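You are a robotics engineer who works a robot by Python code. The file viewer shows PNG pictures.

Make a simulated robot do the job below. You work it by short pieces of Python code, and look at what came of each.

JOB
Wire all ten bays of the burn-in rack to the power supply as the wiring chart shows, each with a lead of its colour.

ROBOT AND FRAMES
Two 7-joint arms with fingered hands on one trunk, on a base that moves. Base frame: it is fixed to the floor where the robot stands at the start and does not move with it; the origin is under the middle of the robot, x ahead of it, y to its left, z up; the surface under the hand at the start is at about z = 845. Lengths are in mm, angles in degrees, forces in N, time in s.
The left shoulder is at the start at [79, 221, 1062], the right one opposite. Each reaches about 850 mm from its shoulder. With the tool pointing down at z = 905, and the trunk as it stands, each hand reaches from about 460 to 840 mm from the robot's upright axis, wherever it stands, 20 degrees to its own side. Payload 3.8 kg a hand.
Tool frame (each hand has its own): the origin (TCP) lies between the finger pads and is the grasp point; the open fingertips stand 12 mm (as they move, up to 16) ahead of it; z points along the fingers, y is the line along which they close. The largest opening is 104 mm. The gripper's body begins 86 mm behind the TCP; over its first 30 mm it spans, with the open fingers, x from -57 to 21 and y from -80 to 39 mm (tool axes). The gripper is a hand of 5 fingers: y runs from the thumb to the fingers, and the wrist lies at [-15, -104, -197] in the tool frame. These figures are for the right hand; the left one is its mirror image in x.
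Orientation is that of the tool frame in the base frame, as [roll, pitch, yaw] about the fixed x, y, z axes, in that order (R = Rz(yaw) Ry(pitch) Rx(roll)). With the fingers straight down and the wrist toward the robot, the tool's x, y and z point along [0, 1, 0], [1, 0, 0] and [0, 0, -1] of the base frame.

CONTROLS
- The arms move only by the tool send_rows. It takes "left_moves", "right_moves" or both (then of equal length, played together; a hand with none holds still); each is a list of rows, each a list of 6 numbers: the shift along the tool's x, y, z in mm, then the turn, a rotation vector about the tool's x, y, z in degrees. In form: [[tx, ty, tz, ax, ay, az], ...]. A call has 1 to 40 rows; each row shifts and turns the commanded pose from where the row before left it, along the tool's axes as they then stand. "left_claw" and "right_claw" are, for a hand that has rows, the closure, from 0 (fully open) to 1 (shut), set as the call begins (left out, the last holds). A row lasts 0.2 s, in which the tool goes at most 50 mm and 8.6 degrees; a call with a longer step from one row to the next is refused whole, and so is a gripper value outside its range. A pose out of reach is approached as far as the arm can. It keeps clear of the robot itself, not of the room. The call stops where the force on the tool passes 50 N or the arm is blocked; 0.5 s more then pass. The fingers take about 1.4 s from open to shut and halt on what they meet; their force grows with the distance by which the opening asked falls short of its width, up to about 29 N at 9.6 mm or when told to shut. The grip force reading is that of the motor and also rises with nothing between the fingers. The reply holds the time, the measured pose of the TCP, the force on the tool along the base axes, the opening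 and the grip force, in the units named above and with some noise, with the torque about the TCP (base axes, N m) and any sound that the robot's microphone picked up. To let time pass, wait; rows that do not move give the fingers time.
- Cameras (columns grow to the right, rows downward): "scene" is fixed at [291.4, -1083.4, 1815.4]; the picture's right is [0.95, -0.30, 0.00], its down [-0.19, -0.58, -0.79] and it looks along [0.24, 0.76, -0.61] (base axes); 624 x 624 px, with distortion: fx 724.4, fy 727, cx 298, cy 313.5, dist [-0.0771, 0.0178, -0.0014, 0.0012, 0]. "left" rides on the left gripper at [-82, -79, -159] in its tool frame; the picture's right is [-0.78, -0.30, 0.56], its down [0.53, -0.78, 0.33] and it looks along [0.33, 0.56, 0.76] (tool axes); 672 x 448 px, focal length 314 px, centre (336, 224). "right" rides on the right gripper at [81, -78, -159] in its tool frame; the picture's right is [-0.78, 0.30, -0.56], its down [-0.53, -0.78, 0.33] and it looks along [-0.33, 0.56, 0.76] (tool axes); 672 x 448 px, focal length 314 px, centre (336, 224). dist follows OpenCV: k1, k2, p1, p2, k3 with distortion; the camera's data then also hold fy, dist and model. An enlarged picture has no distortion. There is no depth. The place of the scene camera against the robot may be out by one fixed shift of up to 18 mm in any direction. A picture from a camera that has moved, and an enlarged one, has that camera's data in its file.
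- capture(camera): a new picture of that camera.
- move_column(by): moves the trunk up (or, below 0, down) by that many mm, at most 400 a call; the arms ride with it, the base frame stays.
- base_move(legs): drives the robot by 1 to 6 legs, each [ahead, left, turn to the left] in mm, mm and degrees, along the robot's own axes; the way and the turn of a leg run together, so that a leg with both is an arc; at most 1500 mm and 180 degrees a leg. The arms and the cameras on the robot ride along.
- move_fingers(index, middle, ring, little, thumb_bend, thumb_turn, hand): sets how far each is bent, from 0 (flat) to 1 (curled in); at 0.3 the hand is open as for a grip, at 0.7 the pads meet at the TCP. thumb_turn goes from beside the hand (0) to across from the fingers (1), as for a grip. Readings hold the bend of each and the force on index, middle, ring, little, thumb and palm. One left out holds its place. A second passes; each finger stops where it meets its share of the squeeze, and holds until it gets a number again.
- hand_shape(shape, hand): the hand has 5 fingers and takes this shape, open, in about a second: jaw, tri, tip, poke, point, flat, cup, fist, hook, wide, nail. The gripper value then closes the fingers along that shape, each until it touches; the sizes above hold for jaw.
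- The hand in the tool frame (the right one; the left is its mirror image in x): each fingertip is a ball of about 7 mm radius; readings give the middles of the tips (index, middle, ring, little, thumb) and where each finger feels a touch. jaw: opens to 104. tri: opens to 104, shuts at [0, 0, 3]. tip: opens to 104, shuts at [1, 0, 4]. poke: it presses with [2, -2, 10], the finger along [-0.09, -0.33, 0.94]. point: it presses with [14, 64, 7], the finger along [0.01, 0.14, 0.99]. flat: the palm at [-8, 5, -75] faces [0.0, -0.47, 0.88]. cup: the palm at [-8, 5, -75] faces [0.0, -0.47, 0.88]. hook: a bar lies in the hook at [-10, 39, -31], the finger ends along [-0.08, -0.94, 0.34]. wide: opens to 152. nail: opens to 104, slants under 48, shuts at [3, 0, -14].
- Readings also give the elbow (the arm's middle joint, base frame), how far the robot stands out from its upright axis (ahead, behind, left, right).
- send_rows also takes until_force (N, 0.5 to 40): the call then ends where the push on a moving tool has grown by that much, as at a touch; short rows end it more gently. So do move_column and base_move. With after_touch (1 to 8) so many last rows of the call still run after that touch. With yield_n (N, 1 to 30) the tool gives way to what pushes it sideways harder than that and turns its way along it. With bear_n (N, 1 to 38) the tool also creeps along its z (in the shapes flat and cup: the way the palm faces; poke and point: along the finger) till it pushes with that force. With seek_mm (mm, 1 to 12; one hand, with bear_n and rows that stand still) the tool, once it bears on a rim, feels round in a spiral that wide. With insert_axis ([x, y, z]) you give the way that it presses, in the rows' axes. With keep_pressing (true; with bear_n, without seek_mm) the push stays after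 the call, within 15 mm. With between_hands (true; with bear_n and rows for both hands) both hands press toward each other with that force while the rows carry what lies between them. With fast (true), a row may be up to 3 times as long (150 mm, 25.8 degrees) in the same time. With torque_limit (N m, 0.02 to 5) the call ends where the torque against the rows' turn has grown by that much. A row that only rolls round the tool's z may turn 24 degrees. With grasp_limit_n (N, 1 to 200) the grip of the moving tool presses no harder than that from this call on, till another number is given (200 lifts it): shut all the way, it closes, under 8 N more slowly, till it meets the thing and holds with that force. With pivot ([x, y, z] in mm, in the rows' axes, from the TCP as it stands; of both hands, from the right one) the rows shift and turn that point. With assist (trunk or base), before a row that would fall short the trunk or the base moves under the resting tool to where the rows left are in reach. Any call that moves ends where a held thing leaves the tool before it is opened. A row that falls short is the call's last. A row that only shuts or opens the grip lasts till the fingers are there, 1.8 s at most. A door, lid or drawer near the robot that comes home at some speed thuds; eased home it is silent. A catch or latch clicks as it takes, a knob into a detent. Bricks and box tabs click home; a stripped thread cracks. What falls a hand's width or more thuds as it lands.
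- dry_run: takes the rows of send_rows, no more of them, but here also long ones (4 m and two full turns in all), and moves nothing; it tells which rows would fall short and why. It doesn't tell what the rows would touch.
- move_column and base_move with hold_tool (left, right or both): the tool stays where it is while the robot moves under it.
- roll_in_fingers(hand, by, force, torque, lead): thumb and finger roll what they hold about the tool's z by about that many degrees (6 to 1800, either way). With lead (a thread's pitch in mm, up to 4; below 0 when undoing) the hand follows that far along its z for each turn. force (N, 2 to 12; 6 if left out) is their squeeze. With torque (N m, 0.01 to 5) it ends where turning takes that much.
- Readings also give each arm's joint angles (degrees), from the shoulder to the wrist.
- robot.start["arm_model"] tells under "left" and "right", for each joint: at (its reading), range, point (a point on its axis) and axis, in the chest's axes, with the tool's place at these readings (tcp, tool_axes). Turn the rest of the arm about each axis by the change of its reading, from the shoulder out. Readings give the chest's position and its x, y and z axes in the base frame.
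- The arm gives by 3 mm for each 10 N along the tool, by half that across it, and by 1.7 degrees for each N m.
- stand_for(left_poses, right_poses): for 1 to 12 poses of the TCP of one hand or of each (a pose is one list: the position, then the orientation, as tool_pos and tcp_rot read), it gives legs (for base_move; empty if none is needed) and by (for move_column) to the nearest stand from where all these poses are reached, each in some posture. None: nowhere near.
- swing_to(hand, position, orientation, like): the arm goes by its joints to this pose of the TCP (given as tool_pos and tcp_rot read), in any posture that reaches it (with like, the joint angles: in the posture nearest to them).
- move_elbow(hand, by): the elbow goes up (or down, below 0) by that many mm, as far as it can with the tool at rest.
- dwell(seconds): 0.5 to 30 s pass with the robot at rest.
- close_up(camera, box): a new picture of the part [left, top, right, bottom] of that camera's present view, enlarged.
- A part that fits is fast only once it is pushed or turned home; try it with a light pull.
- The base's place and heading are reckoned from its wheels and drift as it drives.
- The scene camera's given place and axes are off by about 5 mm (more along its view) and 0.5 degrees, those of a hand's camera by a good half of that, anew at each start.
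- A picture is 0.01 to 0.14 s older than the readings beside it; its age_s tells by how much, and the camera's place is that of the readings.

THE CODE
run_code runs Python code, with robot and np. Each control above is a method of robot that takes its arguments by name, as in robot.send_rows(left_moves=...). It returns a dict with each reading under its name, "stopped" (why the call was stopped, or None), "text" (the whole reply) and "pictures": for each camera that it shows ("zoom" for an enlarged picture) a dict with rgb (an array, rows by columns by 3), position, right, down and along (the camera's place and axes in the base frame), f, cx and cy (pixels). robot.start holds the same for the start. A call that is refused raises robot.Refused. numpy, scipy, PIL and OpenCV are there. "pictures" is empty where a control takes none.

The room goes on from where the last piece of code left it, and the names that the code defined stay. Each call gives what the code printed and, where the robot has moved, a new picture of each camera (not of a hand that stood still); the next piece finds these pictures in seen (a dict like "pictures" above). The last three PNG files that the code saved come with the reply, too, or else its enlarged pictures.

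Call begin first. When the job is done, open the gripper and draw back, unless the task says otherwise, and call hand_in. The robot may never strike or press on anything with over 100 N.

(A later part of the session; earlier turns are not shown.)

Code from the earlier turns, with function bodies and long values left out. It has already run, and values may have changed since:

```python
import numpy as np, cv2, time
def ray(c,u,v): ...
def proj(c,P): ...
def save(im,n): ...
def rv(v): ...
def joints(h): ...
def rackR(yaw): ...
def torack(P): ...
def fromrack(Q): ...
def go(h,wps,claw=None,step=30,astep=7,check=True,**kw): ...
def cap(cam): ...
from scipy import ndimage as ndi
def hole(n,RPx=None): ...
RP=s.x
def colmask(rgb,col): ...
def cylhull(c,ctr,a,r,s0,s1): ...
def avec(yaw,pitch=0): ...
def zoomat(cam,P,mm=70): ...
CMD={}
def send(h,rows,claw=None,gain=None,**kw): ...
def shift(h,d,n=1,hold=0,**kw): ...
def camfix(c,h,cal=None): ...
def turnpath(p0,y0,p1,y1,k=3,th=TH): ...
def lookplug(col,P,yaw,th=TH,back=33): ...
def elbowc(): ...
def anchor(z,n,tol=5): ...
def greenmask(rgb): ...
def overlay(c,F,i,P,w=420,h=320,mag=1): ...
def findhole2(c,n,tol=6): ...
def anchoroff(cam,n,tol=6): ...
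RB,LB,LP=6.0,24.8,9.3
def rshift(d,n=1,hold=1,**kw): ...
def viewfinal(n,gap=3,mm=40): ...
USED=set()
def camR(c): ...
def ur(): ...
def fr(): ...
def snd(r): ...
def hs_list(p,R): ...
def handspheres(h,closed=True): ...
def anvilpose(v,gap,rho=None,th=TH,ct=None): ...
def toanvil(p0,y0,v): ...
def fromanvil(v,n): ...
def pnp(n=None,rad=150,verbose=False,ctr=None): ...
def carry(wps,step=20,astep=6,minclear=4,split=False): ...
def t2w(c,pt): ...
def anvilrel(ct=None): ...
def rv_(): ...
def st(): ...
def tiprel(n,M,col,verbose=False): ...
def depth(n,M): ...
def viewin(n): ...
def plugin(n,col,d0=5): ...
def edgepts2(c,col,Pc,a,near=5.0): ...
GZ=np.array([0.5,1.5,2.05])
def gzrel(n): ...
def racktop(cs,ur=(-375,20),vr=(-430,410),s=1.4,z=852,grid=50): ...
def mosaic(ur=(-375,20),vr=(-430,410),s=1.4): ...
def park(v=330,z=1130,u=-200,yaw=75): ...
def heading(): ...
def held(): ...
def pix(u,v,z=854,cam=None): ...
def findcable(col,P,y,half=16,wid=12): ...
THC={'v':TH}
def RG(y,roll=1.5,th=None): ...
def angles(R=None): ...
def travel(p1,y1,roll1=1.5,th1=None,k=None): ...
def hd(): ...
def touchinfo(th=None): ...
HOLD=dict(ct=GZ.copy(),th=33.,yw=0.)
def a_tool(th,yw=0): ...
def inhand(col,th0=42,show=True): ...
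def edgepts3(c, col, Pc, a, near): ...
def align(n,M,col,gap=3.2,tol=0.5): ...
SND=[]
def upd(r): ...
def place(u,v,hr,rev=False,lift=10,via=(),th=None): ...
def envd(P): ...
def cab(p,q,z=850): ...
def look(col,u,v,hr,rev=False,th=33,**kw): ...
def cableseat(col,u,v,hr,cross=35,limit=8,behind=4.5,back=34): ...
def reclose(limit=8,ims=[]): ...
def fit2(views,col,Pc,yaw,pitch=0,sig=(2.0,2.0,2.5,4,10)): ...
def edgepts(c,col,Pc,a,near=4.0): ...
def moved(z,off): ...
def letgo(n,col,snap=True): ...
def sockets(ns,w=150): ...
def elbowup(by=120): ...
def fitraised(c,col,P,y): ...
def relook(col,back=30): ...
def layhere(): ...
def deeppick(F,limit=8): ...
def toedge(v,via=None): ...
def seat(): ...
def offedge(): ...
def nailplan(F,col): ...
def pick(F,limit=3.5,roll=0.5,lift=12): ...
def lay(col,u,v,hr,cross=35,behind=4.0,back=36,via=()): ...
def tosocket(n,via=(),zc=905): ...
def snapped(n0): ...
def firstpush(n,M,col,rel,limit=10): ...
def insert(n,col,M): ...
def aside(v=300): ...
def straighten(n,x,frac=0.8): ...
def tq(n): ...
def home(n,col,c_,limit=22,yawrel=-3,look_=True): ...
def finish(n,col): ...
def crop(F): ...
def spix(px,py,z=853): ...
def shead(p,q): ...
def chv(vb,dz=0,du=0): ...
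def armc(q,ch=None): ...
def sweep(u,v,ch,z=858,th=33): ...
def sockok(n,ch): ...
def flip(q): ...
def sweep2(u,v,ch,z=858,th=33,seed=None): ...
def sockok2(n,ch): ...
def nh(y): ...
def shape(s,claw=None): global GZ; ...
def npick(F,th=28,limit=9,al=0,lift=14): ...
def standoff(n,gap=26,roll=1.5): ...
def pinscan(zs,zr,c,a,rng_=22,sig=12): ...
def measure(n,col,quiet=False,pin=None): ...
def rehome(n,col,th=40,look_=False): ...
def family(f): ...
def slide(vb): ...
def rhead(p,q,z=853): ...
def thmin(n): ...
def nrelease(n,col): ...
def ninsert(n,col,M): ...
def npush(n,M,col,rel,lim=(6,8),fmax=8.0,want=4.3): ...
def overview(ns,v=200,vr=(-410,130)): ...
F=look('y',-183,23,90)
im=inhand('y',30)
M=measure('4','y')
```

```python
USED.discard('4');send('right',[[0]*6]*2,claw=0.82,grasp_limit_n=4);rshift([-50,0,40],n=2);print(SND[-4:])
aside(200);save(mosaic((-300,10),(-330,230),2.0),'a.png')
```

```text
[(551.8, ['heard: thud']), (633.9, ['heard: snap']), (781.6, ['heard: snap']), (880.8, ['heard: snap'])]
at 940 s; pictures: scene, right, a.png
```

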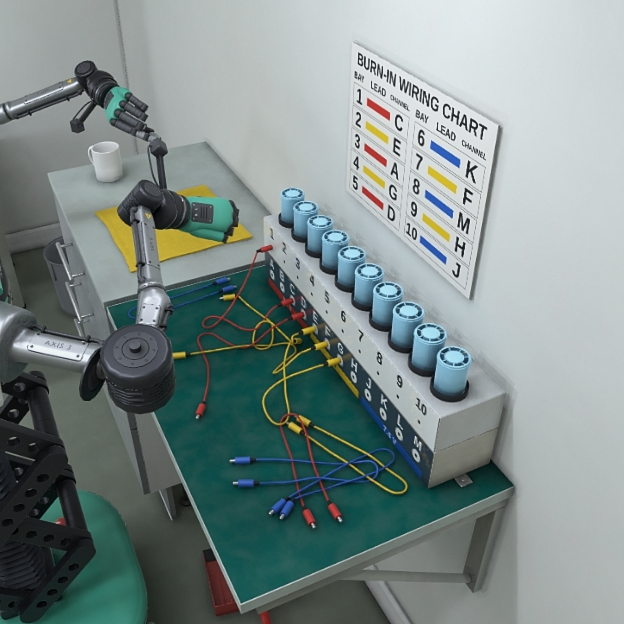

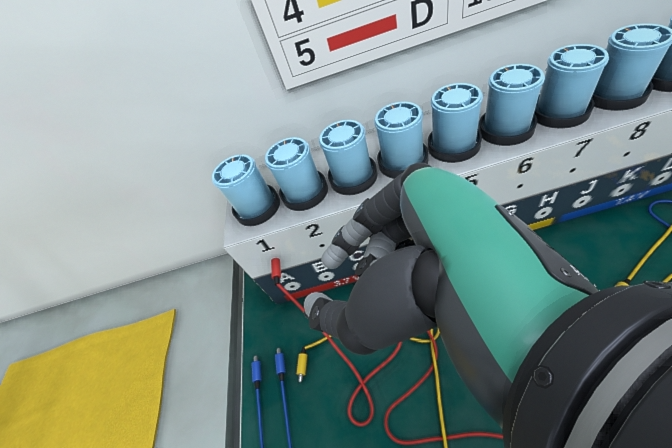

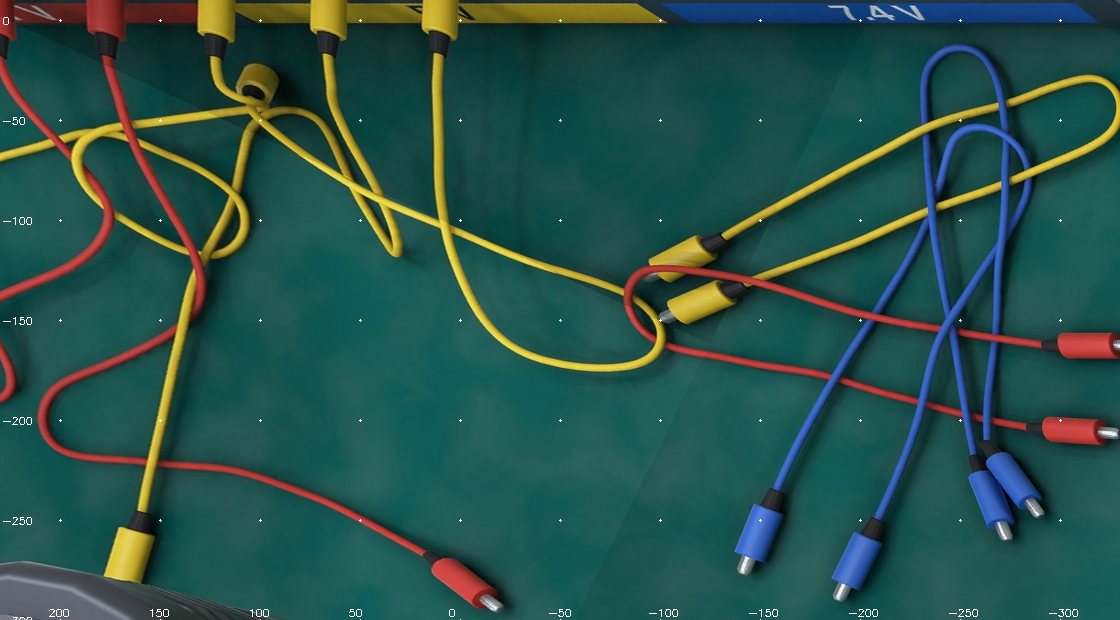

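```python
y=RP[2]+60
carry(travel(fromrack([-150,-50,930]),y,1.0,33),step=40,astep=8);send('right',[[0]*6],claw=0.8)
zr=zoomat('right',fromrack([-90,25,860]),190);zs=zoomat('scene',fromrack([-90,25,860]),190)
def depthscan(zs,zr,col,u,v,zmax=905):
    # u,v: where the cable shows in the top view (z=852); returns the heights at which the hand camera also sees that colour
    o,d=ray(zs,*proj(zs,fromrack([u,v,852])));m=colmask(zr['rgb'],col);out=[]
    for z in np.arange(847,zmax,0.5):
        P=o+d*(z-o[2])/d[2];uv=np.round(proj(zr,P)).astype(int)
        out.append(0<=uv[0]<m.shape[1] and 0<=uv[1]<m.shape[0] and m[uv[1],uv[0]])
    lab,k=ndi.label(out);res=[]
    for i in range(1,k+1):
        z=np.arange(847,zmax,0.5)[lab==i].mean();res.append(np.round(torack(o+d*(z-o[2])/d[2]),1).tolist())
    return res
for uv in ((-62,82),(-76,62),(-94,25),(-110,-10),(-118,-32),(-127,-60)):print(uv,depthscan(zs,zr,'y',*uv))
save(np.hstack([zr['rgb'],zs['rgb'][88:536]]),'a.png')
```

```text
(-62, 82) [[-72.2, 59.2, 873.2], [-76.6, 49.3, 882.5]]
(-76, 62) [[-77.9, 57.8, 856.0], [-91.1, 27.8, 884.5], [-100.1, 7.3, 904.0]]
(-94, 25) [[-100.2, 10.8, 866.0], [-105.4, -0.9, 877.5], [-114.4, -21.4, 897.8]]
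(-110, -10) [[-114.9, -21.2, 863.5], [-118.8, -30.0, 872.5]]
(-118, -32) [[-122.9, -43.2, 863.8]]
(-127, -60) [[-128.5, -63.5, 855.8]]
at 943 s; pictures: scene, right, a.png
```

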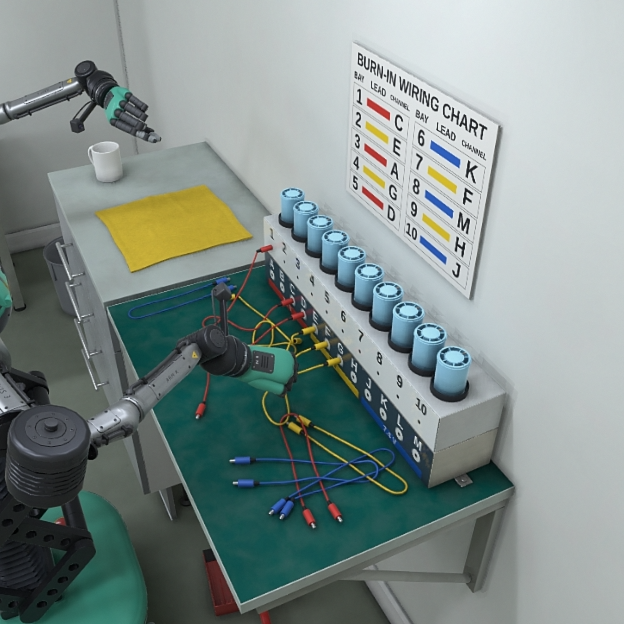

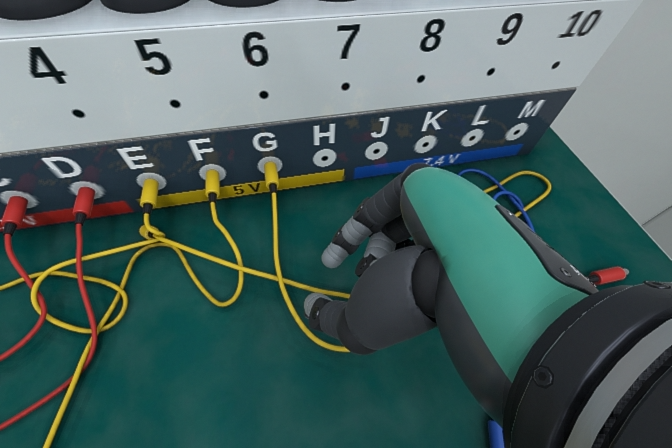

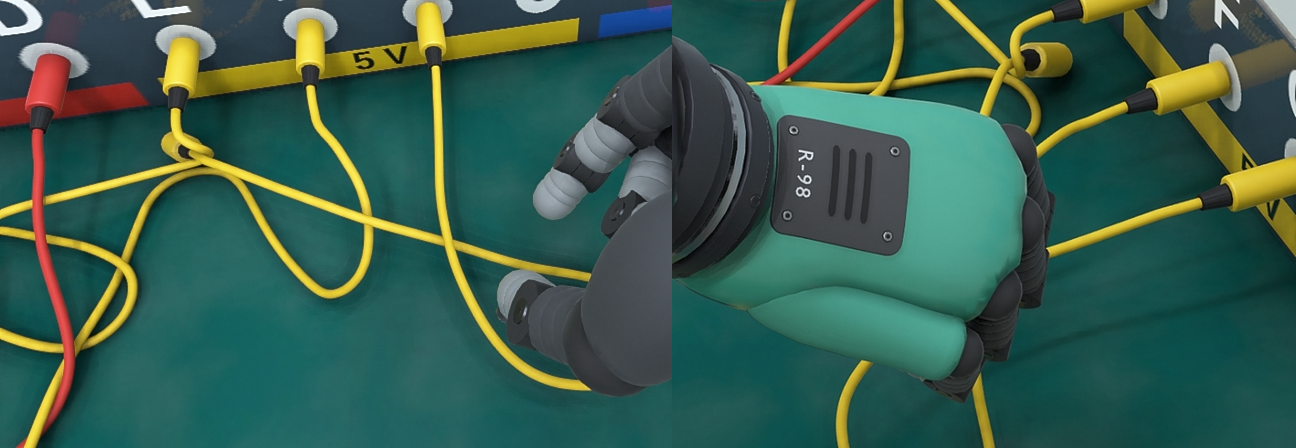

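```python
y=RP[2]+62;Rg=RG(y,0.5,15);Pc=fromrack([-104.5,2,864.5])
carry([(Pc+[0,0,35]-Rg@GZ,Rg)],step=20);send('right',[[0]*6]*2,claw=0.85)
carry([(Pc+[0,0,-0.5]-Rg@GZ,Rg)],step=10,minclear=0);send('right',[[0]*6]);im1=zoomat('right',Pc,70)['rgb'][74:374,130:530]
send('right',[[0]*6]*4,claw=1.0,grasp_limit_n=6);st();im2=zoomat('right',Pc,70)['rgb'][74:374,130:530]
r=rshift([-12,-3,25],n=3,hold=1);st()
save(np.hstack([im1,im2,zoomat('right',fromrack([-60,70,865]),130)['rgb'][74:374,130:530]]),'a.png')
```

```text
[ 0.18 -0.15  0.32] None [0.0, 0.1, 0.1, 0.1, 0.0, 0.0] 0.0 [0.8, 7.2, 5.2] [-0.3, -7.1, 3.5] None
[ 3.17  1.09 -0.7 ] None [0.0, 0.0, 0.0, 0.0, 0.0, 0.0] 0.0 [0.8, 7.2, 5.2] [-0.5, -7.4, 4.1] None
at 950 s; pictures: scene, right, a.png
```

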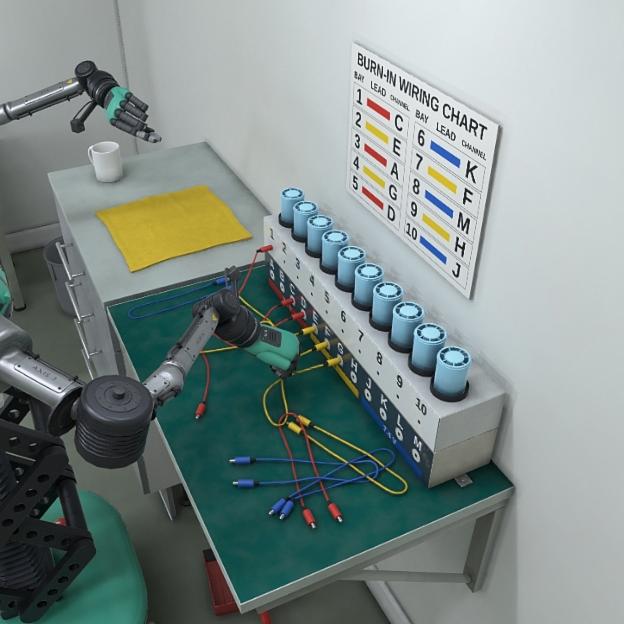

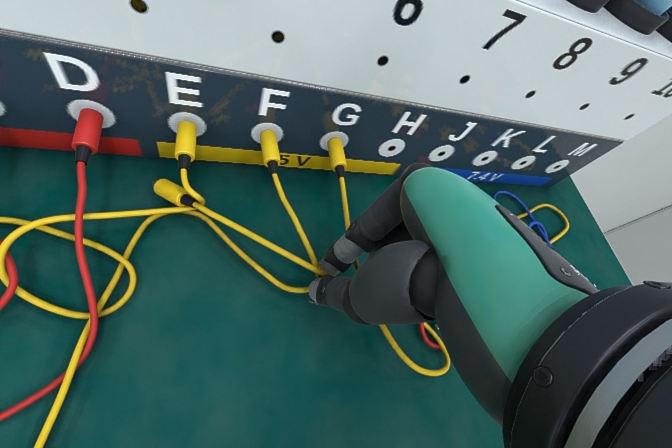

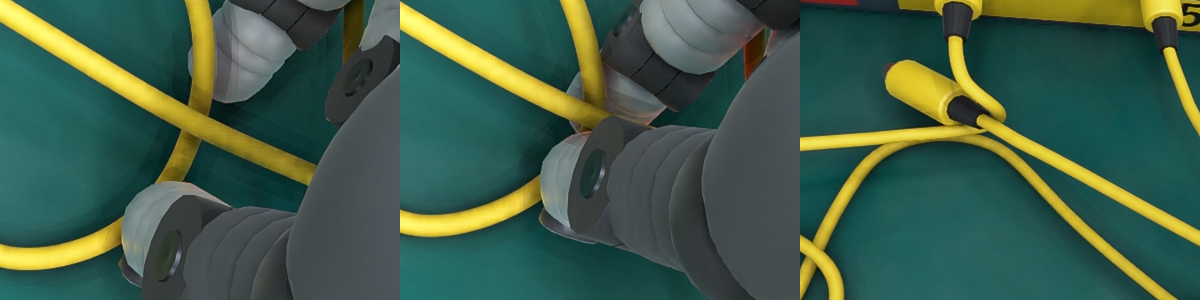

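```python
rshift([12,3,-23],n=3,hold=1);print(fr());send('right',[[0]*6]*3,claw=0.84);rshift([0,-3,-3],n=1,hold=0);r=rshift([-3,0,45],n=6,hold=1,until_force=2.0);print(r['stopped'],fr())
y=RP[2]+60;carry(travel(fromrack([-125,-10,925]),y,1.0,25),step=30,astep=8);send('right',[[0]*6],claw=0.8)
zr=zoomat('right',fromrack([-75,60,862]),130);save(zr['rgb'],'a.png')
```

```text
[-0.1   0.01  0.3 ]
None [0.32 0.87 0.7 ]
at 957 s; pictures: scene, right, a.png
```

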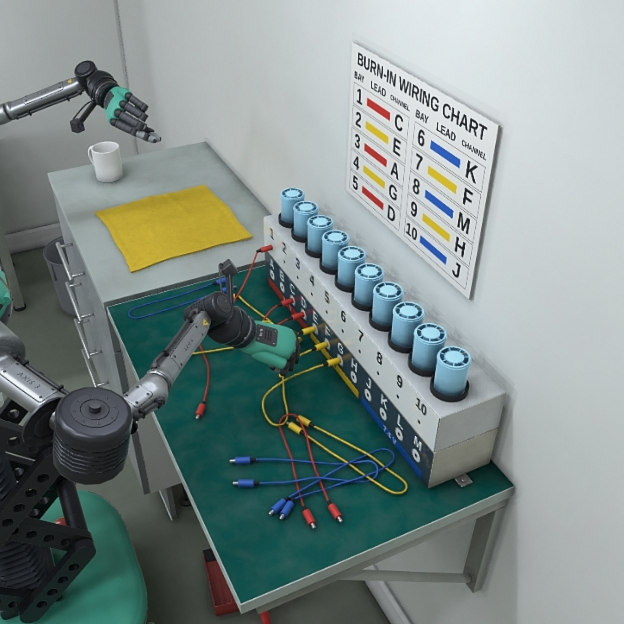

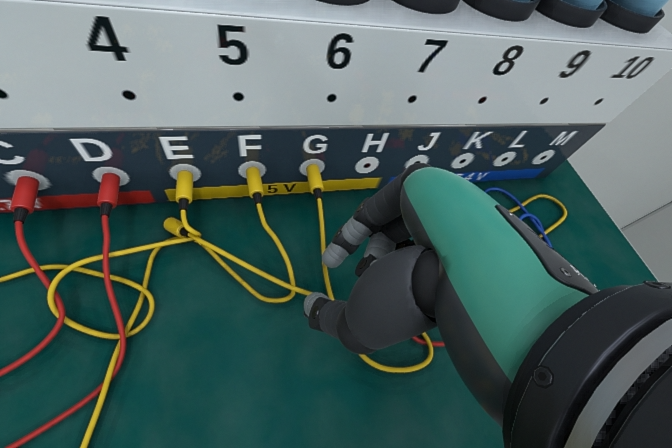

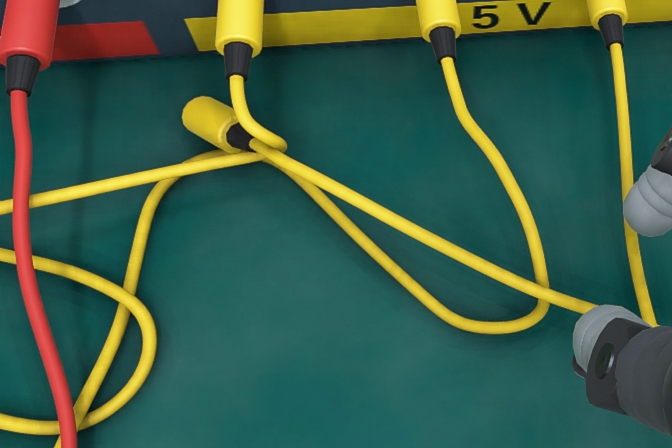

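```python
def scan2(zA,px,zB,col,z0=847,z1=905):
    o,d=ray(zA,*px);m=colmask(zB['rgb'],col);Z=np.arange(z0,z1,0.25);out=[]
    for z in Z:
        uv=np.round(proj(zB,o+d*(z-o[2])/d[2])).astype(int);out.append(0<=uv[0]<m.shape[1] and 0<=uv[1]<m.shape[0] and m[uv[1],uv[0]])
    lab,k=ndi.label(out);return [np.round(torack(o+d*(Z[lab==i].mean()-o[2])/d[2]),1).tolist() for i in range(1,k+1)]
zA=zr;rshift([-50,25,0],n=2,hold=2);zB=zoomat('right',fromrack([-75,55,865]),130)
for px in ((300,170),(340,191),(380,213),(430,239),(480,265),(530,288),(380,252)):print(px,scan2(zA,px,zB,'y'))
save(zB['rgb'],'a.png')
```

```text
(300, 170) [[-65.6, 66.9, 879.6]]
(340, 191) [[-74.2, 56.5, 881.2]]
(380, 213) [[-81.9, 46.5, 880.9]]
(430, 239) [[-91.0, 34.0, 880.0]]
(480, 265) [[-99.6, 21.5, 878.2]]
(530, 288) [[-110.7, 9.8, 885.9]]
(380, 252) [[-80.2, 49.2, 849.6]]
at 958 s; pictures: scene, right, a.png
```

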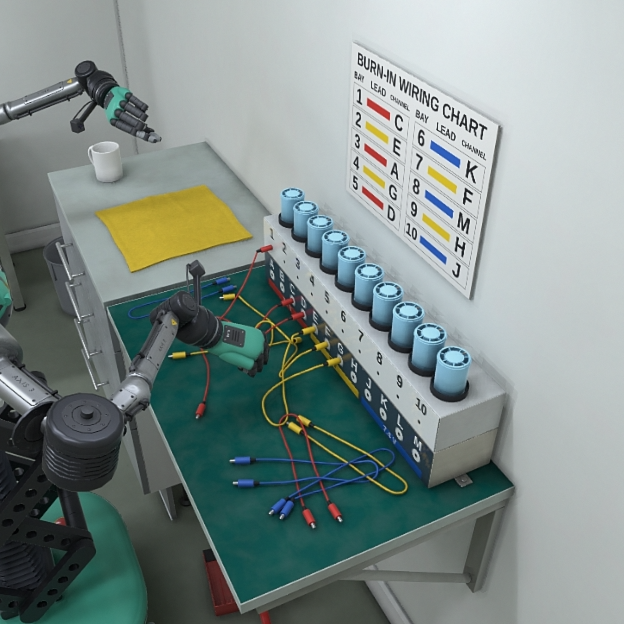

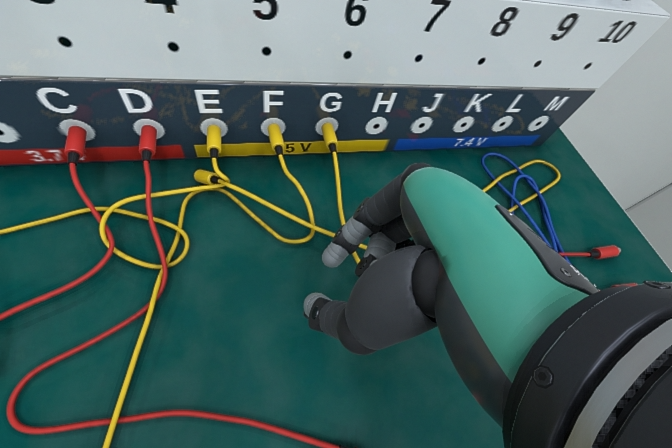

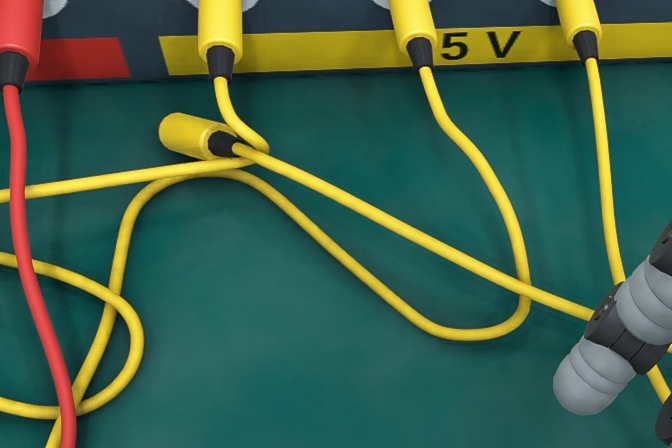

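```python
y=RP[2]+51;Rg=RG(y,0.5,20);Pc=fromrack([-73,58,880.5])
carry([(Pc+[0,0,30]-Rg@GZ,Rg)],step=20);send('right',[[0]*6]*2,claw=0.86)
carry([(Pc-Rg@GZ,Rg)],step=10,minclear=0);send('right',[[0]*6]);im1=zoomat('right',Pc,70)['rgb'][74:374,130:530]
send('right',[[0]*6]*4,claw=1.0,grasp_limit_n=5);st();im2=zoomat('right',Pc,70)['rgb'][74:374,130:530]
r=rshift([-14,0,25],n=4,hold=1,until_force=2);st()
save(np.hstack([im1,im2,zoomat('right',fromrack([-70,80,880]),130)['rgb'][74:374,130:530]]),'a.png')
```

```text
[0.06 0.06 0.07] None [0.1, 0.0, 0.1, 0.0, 0.0, 0.0] 0.2 [2.8, 2.3, 5.0] [0.5, -7.7, 3.3] None
[-0.16 -0.48  0.3 ] None [0.0, 0.0, 0.1, 0.0, 0.1, 0.1] 0.2 [2.8, 2.3, 5.0] [0.5, -7.7, 3.3] None
at 965 s; pictures: scene, right, a.png
```

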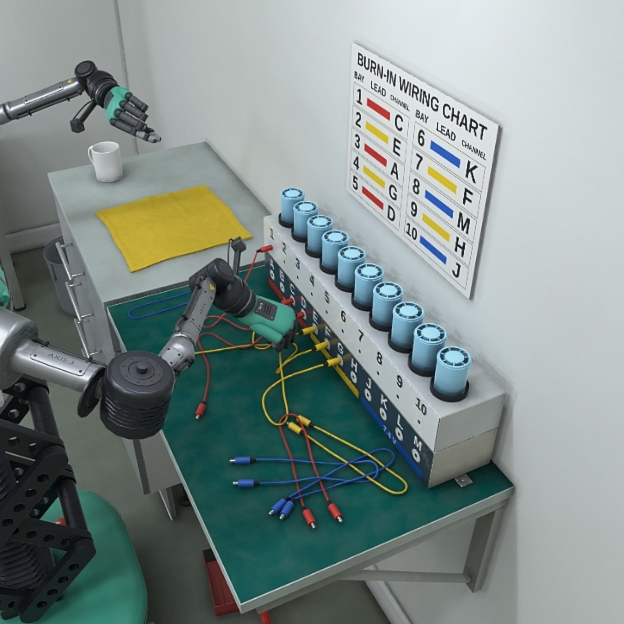

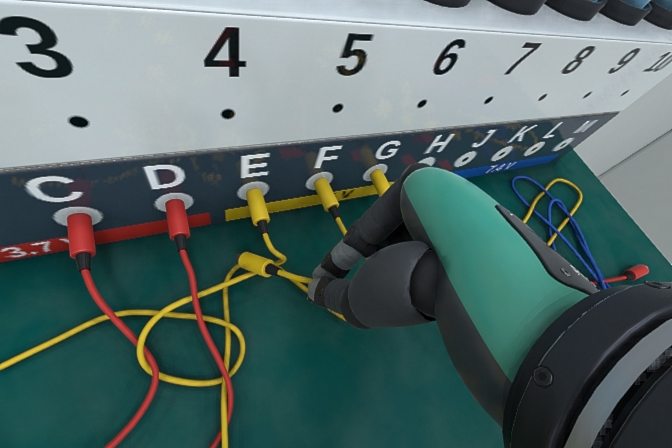

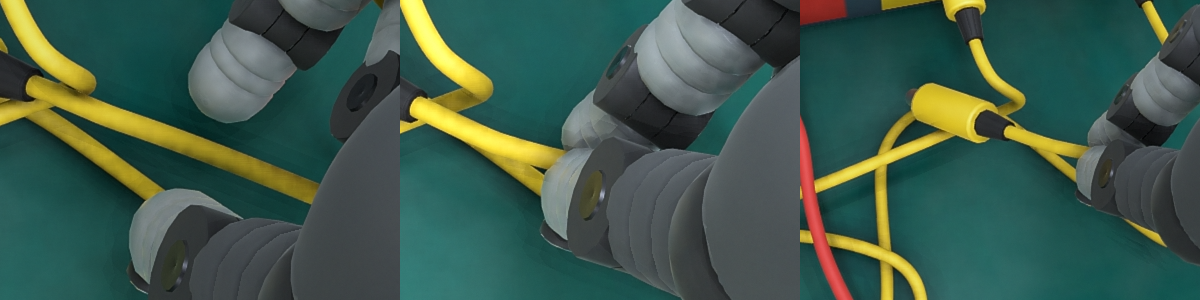

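```python
Rg=CMD['right'][1]
r=go('right',[(fromrack([-130,45,912])-Rg@GZ,Rg),(fromrack([-185,20,895])-Rg@GZ,Rg)],step=10,check=False,until_force=2.5);print(fr())
r=go('right',[(fromrack([-200,5,872])-Rg@GZ,Rg),(fromrack([-215,-15,861])-Rg@GZ,Rg)],step=8,check=False);print(fr())
send('right',[[0]*6]*3,claw=0.82);shift('right',[0,0,40],n=3);overview(['E','F','G'],200,(-410,200))
```

```text
[-0.04 -0.3  -0.2 ]
[-0.5   0.07 -0.5 ]
at 978 s; pictures: scene, right, a.png
```

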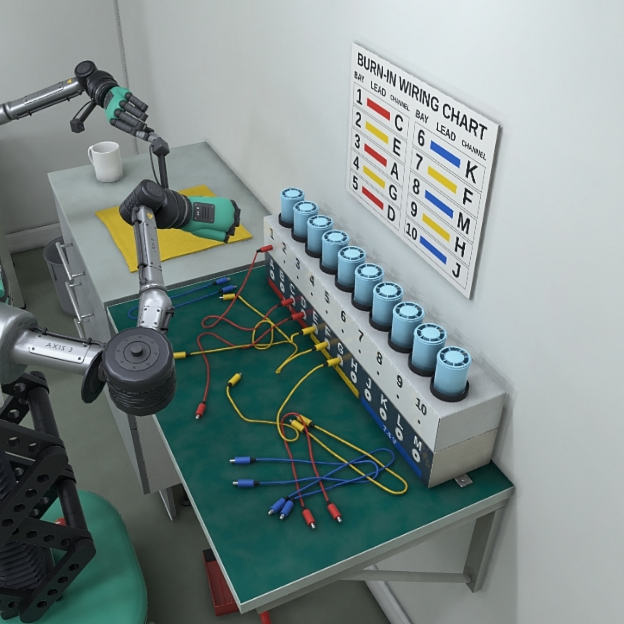

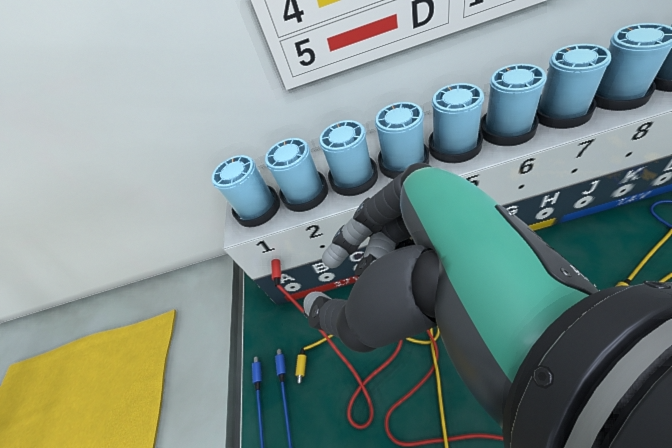

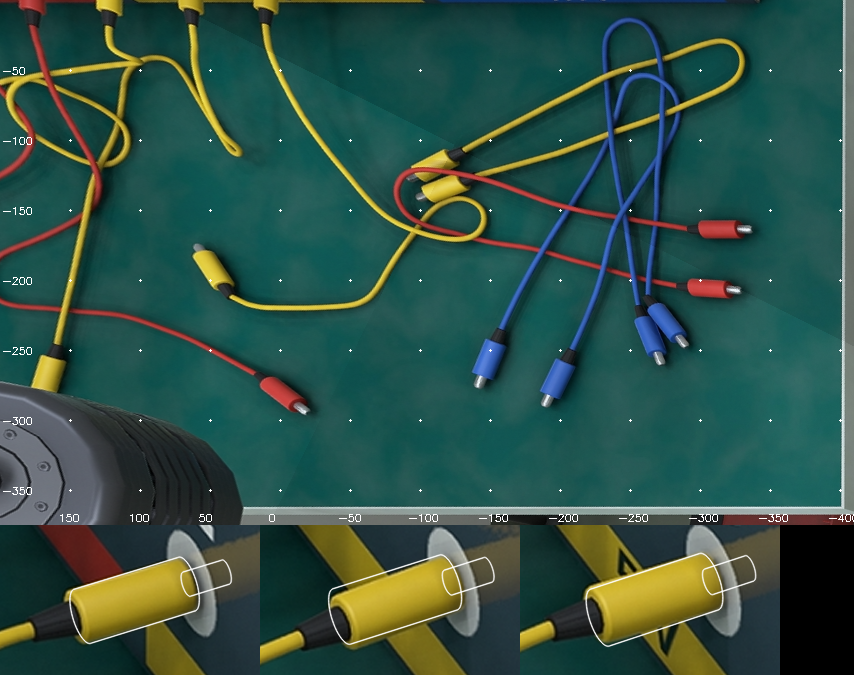

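```python
F=look('y',-191,48,30);ims=[crop(F)]
shape('nail');npick(F,th=35,limit=8);HOLD.update(ct=np.array([1.2,0.2,-13.5]),th=33,yw=4)
tosocket('4',via=[(-160,75,900),(-130,95,950)],zc=965);M=measure('4','y');save(np.hstack([ims[0],M['im']]),'a.png');print(joints('right'),angles())
```

```text
look [-195.89   45.25  853.  ] hand heading 33.3 inl 0.82
nails: along 0 open 20 shift 0 clear 20 between 0 raised 0.0
down 854.5 [0.1, 0.0, 0.5, 2.4, 0.0, 0.0] [ 1.33 -0.19  2.97] [None, None, [-34.9, 22.0, -30.6], [-45.7, 12.9, -40.9], None]
Traceback (most recent call last):
  File "code155", line 2, in <module>
    shape('nail');npick(F,th=35,limit=8);HOLD.update(ct=np.array([1.2,0.2,-13.5]),th=33,yw=4)
                  ~~~~~^^^^^^^^^^^^^^^^^
  File "code129", line 15, in npick
    if z0>854.5 or max(ff_[1:4])>0.8: raise RuntimeError('fingers stand on something')
                                      ^^^^^^^^^^^^^^^^^^^^^^^^^^^^^^^^^^^^^^^^^^^^^^^^
RuntimeError: fingers stand on something
at 988 s; pictures: scene, right, 4162_zoom.png
```

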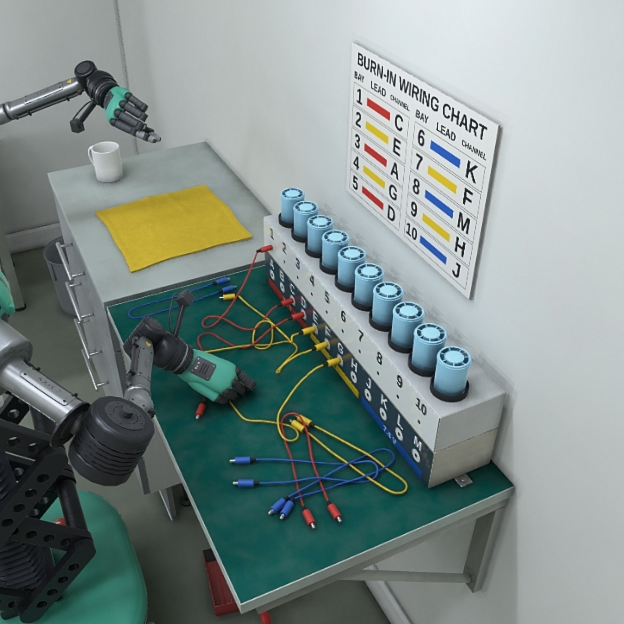

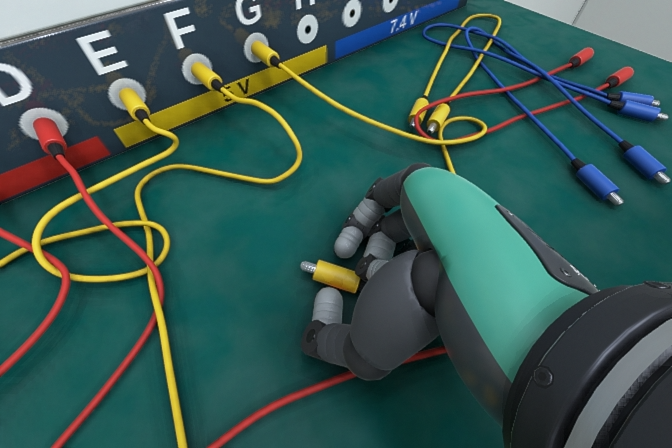

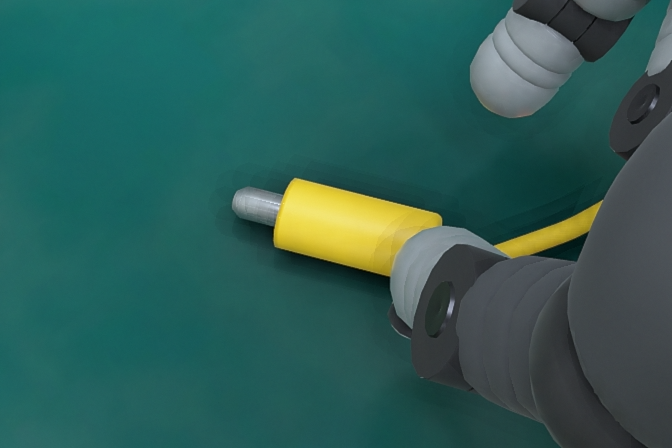

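```python
shift('right',[0,0,18],n=2);npick(F,th=31.5,limit=8);HOLD.update(ct=np.array([1.2,0.2,-13.5]),th=30,yw=4)
tosocket('4',via=[(-160,75,900),(-130,95,950)],zc=965);M=measure('4','y');save(M['im'],'a.png');print(joints('right'),angles())
```

```text
down 852.4 [4.1, 0.0, 0.1, 0.0, 0.6, 0.0] [-0.16  0.13  4.69] [[-3.3, 20.7, -8.1], None, None, None, [-2.3, -21.5, -6.7]]
[ 0.15 -0.27 -0.26] [ 1.   1.3 20.3] [5.3, 0.0, 0.1, 0.0, 5.0, 0.0] 2.9 [3.7, 6.3, -11.7] [3.0, -14.0, -13.7] None
[-0.17 -0.58  0.01] [ 0.8  2.5 20.1] [6.0, 0.0, 0.0, 0.0, 5.8, 0.0] 3.3 [3.7, 6.3, -11.7] [3.1, -13.8, -15.2] None
4 tip rel [-22.94   4.54  -0.86] yaw -0.5 pitch 3.1 n [18.9 11.6] pin (np.float64(0.59), np.float64(-1.0), 0, False) pnp ['3', '4', '5', '6'] scene True hold [  0.04  -0.87 -12.5 ] 26.9 3.5
[  76.9    9.   -75.    66.5   25.2 -108.8  149.5] (np.float64(3.5246787203237773), np.float64(30.00289544412499), np.float64(1.465678063273072))
at 1002 s; pictures: scene, right, a.png
```

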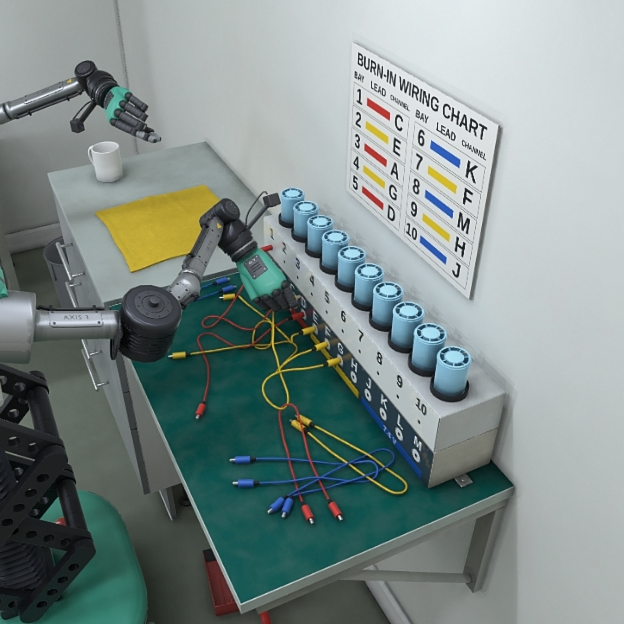

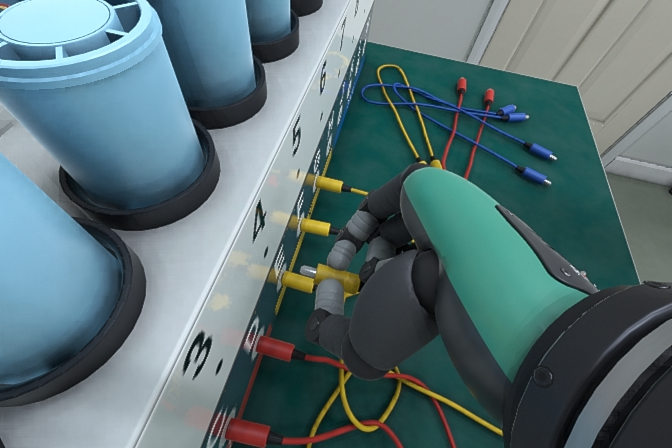

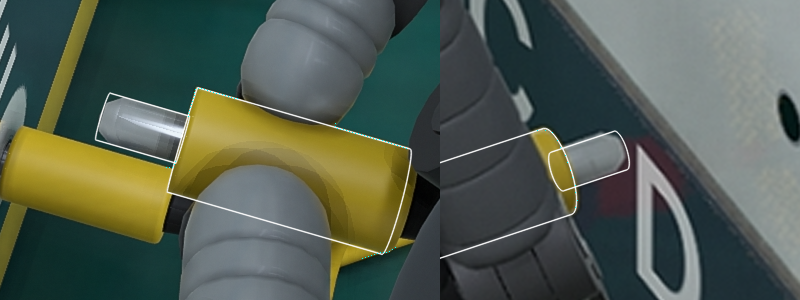

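```python
def pulltest(maxd=6.5,want=1.0):
    p0=torack(CMD['right'][0])[0];log=[]
    rshift([0.3*fr()[0],0,0],hold=2);log.append(round(fr()[0],1))
    while fr()[0]<want and p0-torack(CMD['right'][0])[0]<maxd and held():
        rshift([-0.8,0,0],hold=3);log.append(round(fr()[0],1))
    return fr()[0]>=want,np.array(log).tolist()
def npush(n,M,col,rel,lim=(6,8),fmax=6.5):
    n0=len(SND);bay=n.isdigit();log=[]
    r=rshift([-rel[0]+2.3,-0.5*rel[1],-0.5*rel[2]],n=5,hold=2,until_force=2.5)
    def rec(): log.append((np.round(fr(),1).tolist(),np.array(touchinfo()).tolist(),np.round(gzrel(n),1).tolist()))
    rec();a=camR(camfix(cap('right'),'right'))@M['a_c'];pit=np.degrees(np.arcsin(a[2]));want=float(np.clip(pit+3,0,12));turn=min(want,angles()[1]-(19 if bay else 27.5))
    if turn>0.5:
        w=rackR(RP[2])[:,1]*turn;p,R=CMD['right'];H=hole(n);go('right',[(H+rv(w)@(p-H),rv(w)@R)],step=2,astep=2,check=False)
    else: turn=0
    rshift([0.8,0,21.7*np.radians(want-turn)],n=2,hold=2);rec();print('pitch',round(pit,1),'turned',round(turn,1),'lifted',round(want-turn,1))
    for i in range(7):
        if not held() or fr()[0]<-fmax or snapped(n0):break
        f=fr();r=rshift([1.5,np.clip(0.3*f[1],-1,1),0.2],n=1,hold=2,grasp_limit_n=lim[1]);rec()
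    for l in log:print('  ',l)
    x,im,c_=plugin(n,col,4);print('depth',x)
    return x,im,c_
rel=align('4',M,'y');x,im,c_=npush('4',M,'y',rel);v1=viewin('4')
ok,lg=pulltest();print(ok,lg);st();save(np.hstack([im,v1[:,420:],viewin('4')[:,:420]]),'a.png')
```

```text
align [[-5.7, 0.3, -0.2], [-3.3, 0.3, 0.4]]
pitch 3.1 turned 6.1 lifted 0.0
   ([-1.8, -0.1, -0.6], [1.0, 4.5, 20.1], [-18.4, 0.5, 2.1])
   ([-1.6, 0.0, -0.7], [2.2, 3.1, 20.2], [-17.4, -0.1, 3.0])
   ([-3.8, -0.2, -0.5], [3.8, 4.6, 20.8], [-18.0, -3.6, 3.2])
   ([-4.8, 0.2, 0.0], [3.2, 3.2, 21.5], [-16.2, -3.6, 3.3])
   ([-6.6, -1.0, -1.0], [2.5, 4.3, 21.8], [-15.3, -0.8, 3.3])
depth [2.28 6.1  4.39]
True [-4.1, -1.9, 0.6, 1.5]
[ 1.51  0.72 -0.68] [ 2.9  2.9 22.2] [6.6, 0.0, 0.0, 0.0, 6.5, 0.0] 2.9 [3.8, 7.6, -11.6] [3.8, -14.6, -13.9] None
at 1015 s; pictures: scene, right, a.png
```

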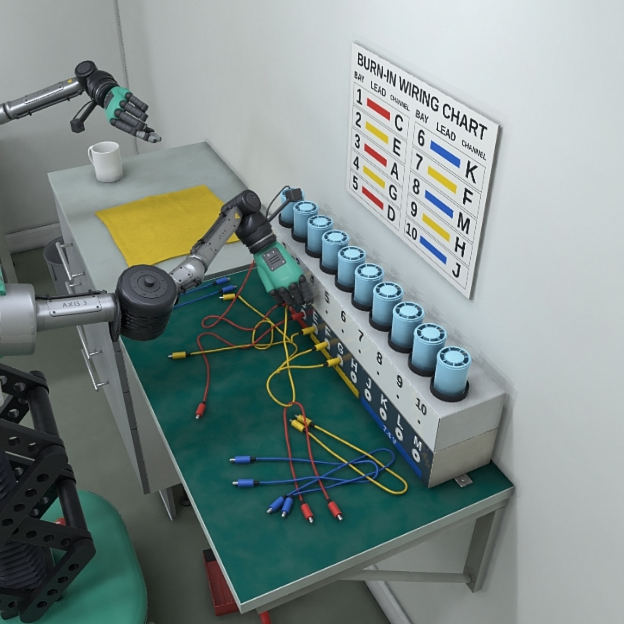

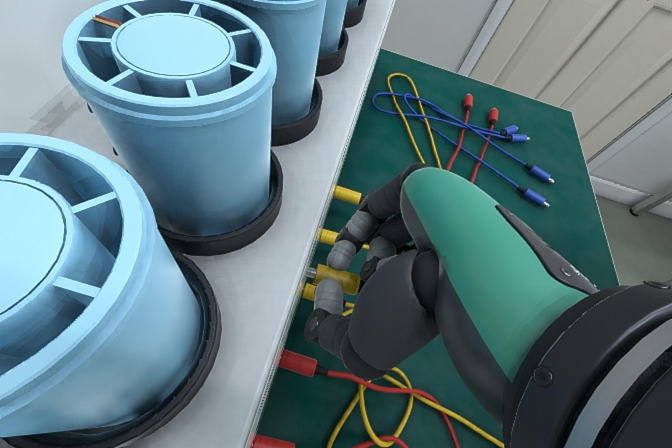

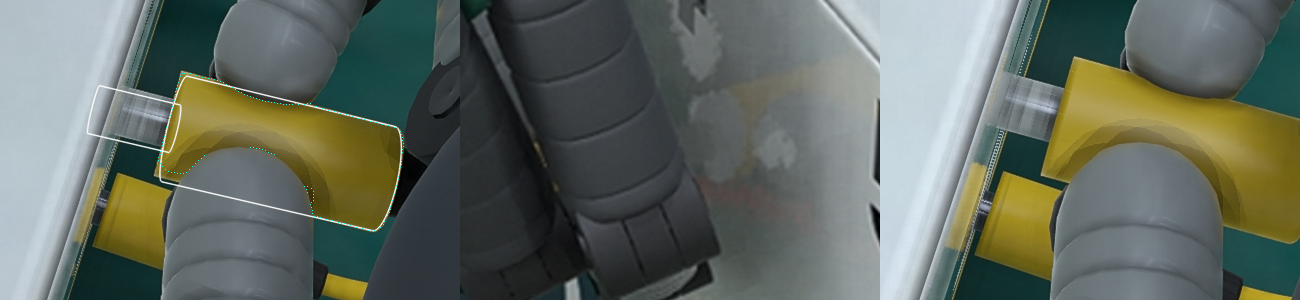

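```python
def push2(n,col,fmax=8.5,lim=9.5,k=8):
    n0=len(SND);log=[]
    for i in range(k):
        if not held() or fr()[0]<-fmax or snapped(n0):break
        f=fr();T=tq(n);dv=np.clip(0.25*f[1]-T[2]/20*0.15,-0.8,0.8) if f[0]<-2 else 0;dz=0.15+(np.clip(0.25*f[2],-0.6,0.6) if f[0]<-2 else 0)
        rshift([3.0 if f[0]>0 else 1.3,dv,dz],n=1,hold=2,grasp_limit_n=lim);x,im,c_=plugin(n,col,4)
        log.append((np.round(fr(),1).tolist(),np.array(touchinfo()).tolist(),np.round(x,1).tolist(),tq(n).tolist()[1:]))
    for l in log:print('  ',l)
    return x,im,c_
x,im,c_=push2('4','y');save(np.hstack([im,viewin('4')[:,:420]]),'a.png')
```

```text
([-3.9, -0.1, -1.0], [3.0, 4.2, 21.1], [1.8, 5.1, 6.0], [-22.0, 36.0])
   ([-5.6, 0.6, -0.4], [5.0, 4.5, 20.3], [1.8, 5.5, 5.8], [-8.0, 32.0])
   ([-5.7, 0.6, -0.7], [5.0, 4.0, 20.3], [1.7, 5.7, 5.7], [-36.0, 61.0])
   ([-7.5, 0.6, -1.1], [3.5, 4.8, 20.3], [2.0, 6.8, 3.7], [-6.0, 29.0])
   ([-9.0, 0.7, -0.1], [4.0, 3.3, 20.3], [4.1, 3.3, -3.3], [23.0, 30.0])
at 1019 s; pictures: scene, right, a.png
```

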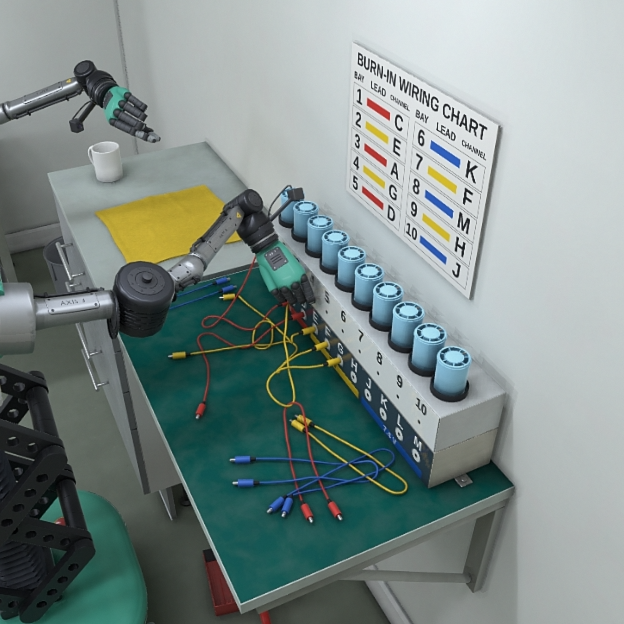

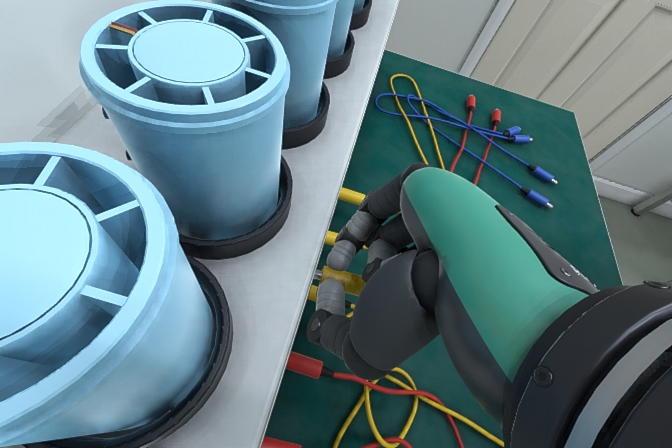

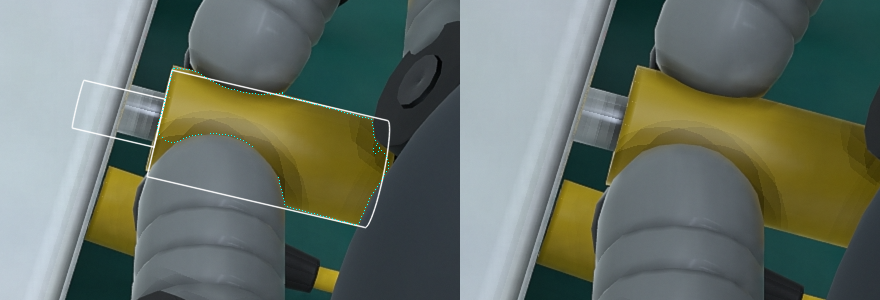

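```python
ok,lg=pulltest(want=1.3);print(ok,lg)
if ok:
    rshift([3.0,0,0],hold=2);print(fr())
    USED.add('4');send('right',[[0]*6]*2,claw=1.0,grasp_limit_n=3);send('right',[[0]*6]*3,claw=0.80)
    v1=viewin('4');rshift([-10,0,12],n=1,hold=0);rshift([-25,0,16],n=1,hold=1);v2=viewin('4');save(np.hstack([v1[:,:420],v2]),'a.png')
```

```text
True [-3.6, -2.1, -0.7, 1.4]
[-4.17  0.15 -1.04]
at 1028 s; pictures: scene, right, a.png
```

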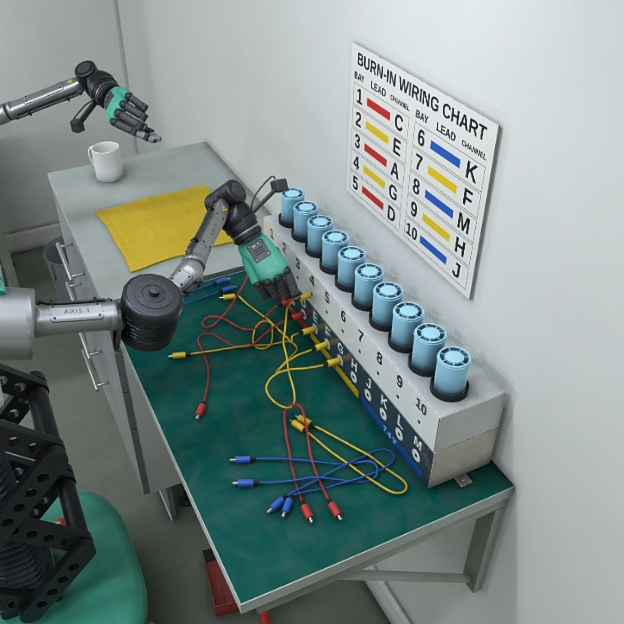

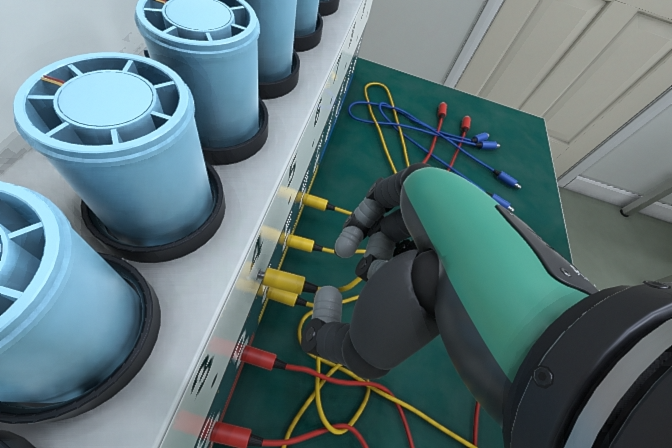

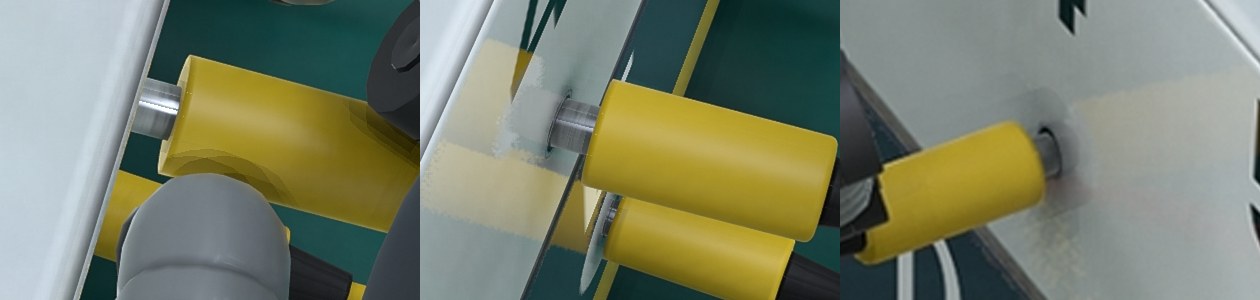

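```python
def sceneplug(n,col,d0=4.5):
    # is there a plug body of that colour on the socket's axis, seen from the scene camera? (share of its outline that shows the colour)
    z=zoomat('scene',hole(n)-avec(RP[2])*12,60);a=avec(RP[2]);m=np.zeros(z['rgb'].shape[:2],np.uint8)
    cv2.fillConvexPoly(m,np.round(cylhull(z,hole(n)-a*(LP-d0+LB/2)+[0,0,-1],a,RB-1.5,-2,LB/2-2)).astype(np.int32),1);return float(colmask(z['rgb'],col)[m>0].mean())
def rehome(n,col,th=40,look_=False):
    rshift([-15,0,12],n=1,hold=1);sp=sceneplug(n,col);print('scene sees plug',round(sp,2))
    if sp<0.3: save(viewin(n),'a.png');raise RuntimeError('plug not seen in the socket')
    shape('tip',0.82);THC['v']=th;Rg=RG(RP[2]-3,1.5,th);H=hole(n);Rr=rackR(RP[2])
    carry([(H+Rr@np.array([-30,0,22])-Rg@GZ,Rg),(H+Rr@np.array([-21,0,3])-Rg@GZ,Rg)],minclear=0);send('right',[[0]*6])
    x,im,c_=plugin(n,col,4.3);cr=torack(c_)-torack(hole(n));print('half in',x,cr)
    if x[0]<(1.6 if n.isdigit() else 2.5) or np.hypot(cr[1],cr[2])>4.5: save(im,'a.png');raise RuntimeError('plug not in')
    if n.isdigit():c_=c_-[0,0,1.0]
    home(n,col,c_,look_=look_)
rehome('4','y',look_=True);overview(['4'],200,(-410,200))
```

```text
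scene sees plug 1.0
half in [ 4.49  3.11 -0.56] [-17.18  -1.06   0.19]
SOUND ['heard: snap']
regrip [-0.5 -0.2 19.1] T0 [-16.  33. -41.] snap True
    ([-6.4, -0.7, -0.1], [17.0, 0.0], 1.7)
    ([-10.1, -0.8, 0.1], [21.0, -14.0], 3.5)
    ([-13.5, -1.4, 0.4], [39.0, -23.0], 3.5)
    ([-14.8, -1.1, 0.5], [106.0, -20.0], 3.5)
    ([-10.2, -0.4, -0.5], [-19.0, -16.0], 1.7)
pull 3.3 then [9.39 4.51 1.34]
at 1049 s; pictures: scene, right, a.png
```

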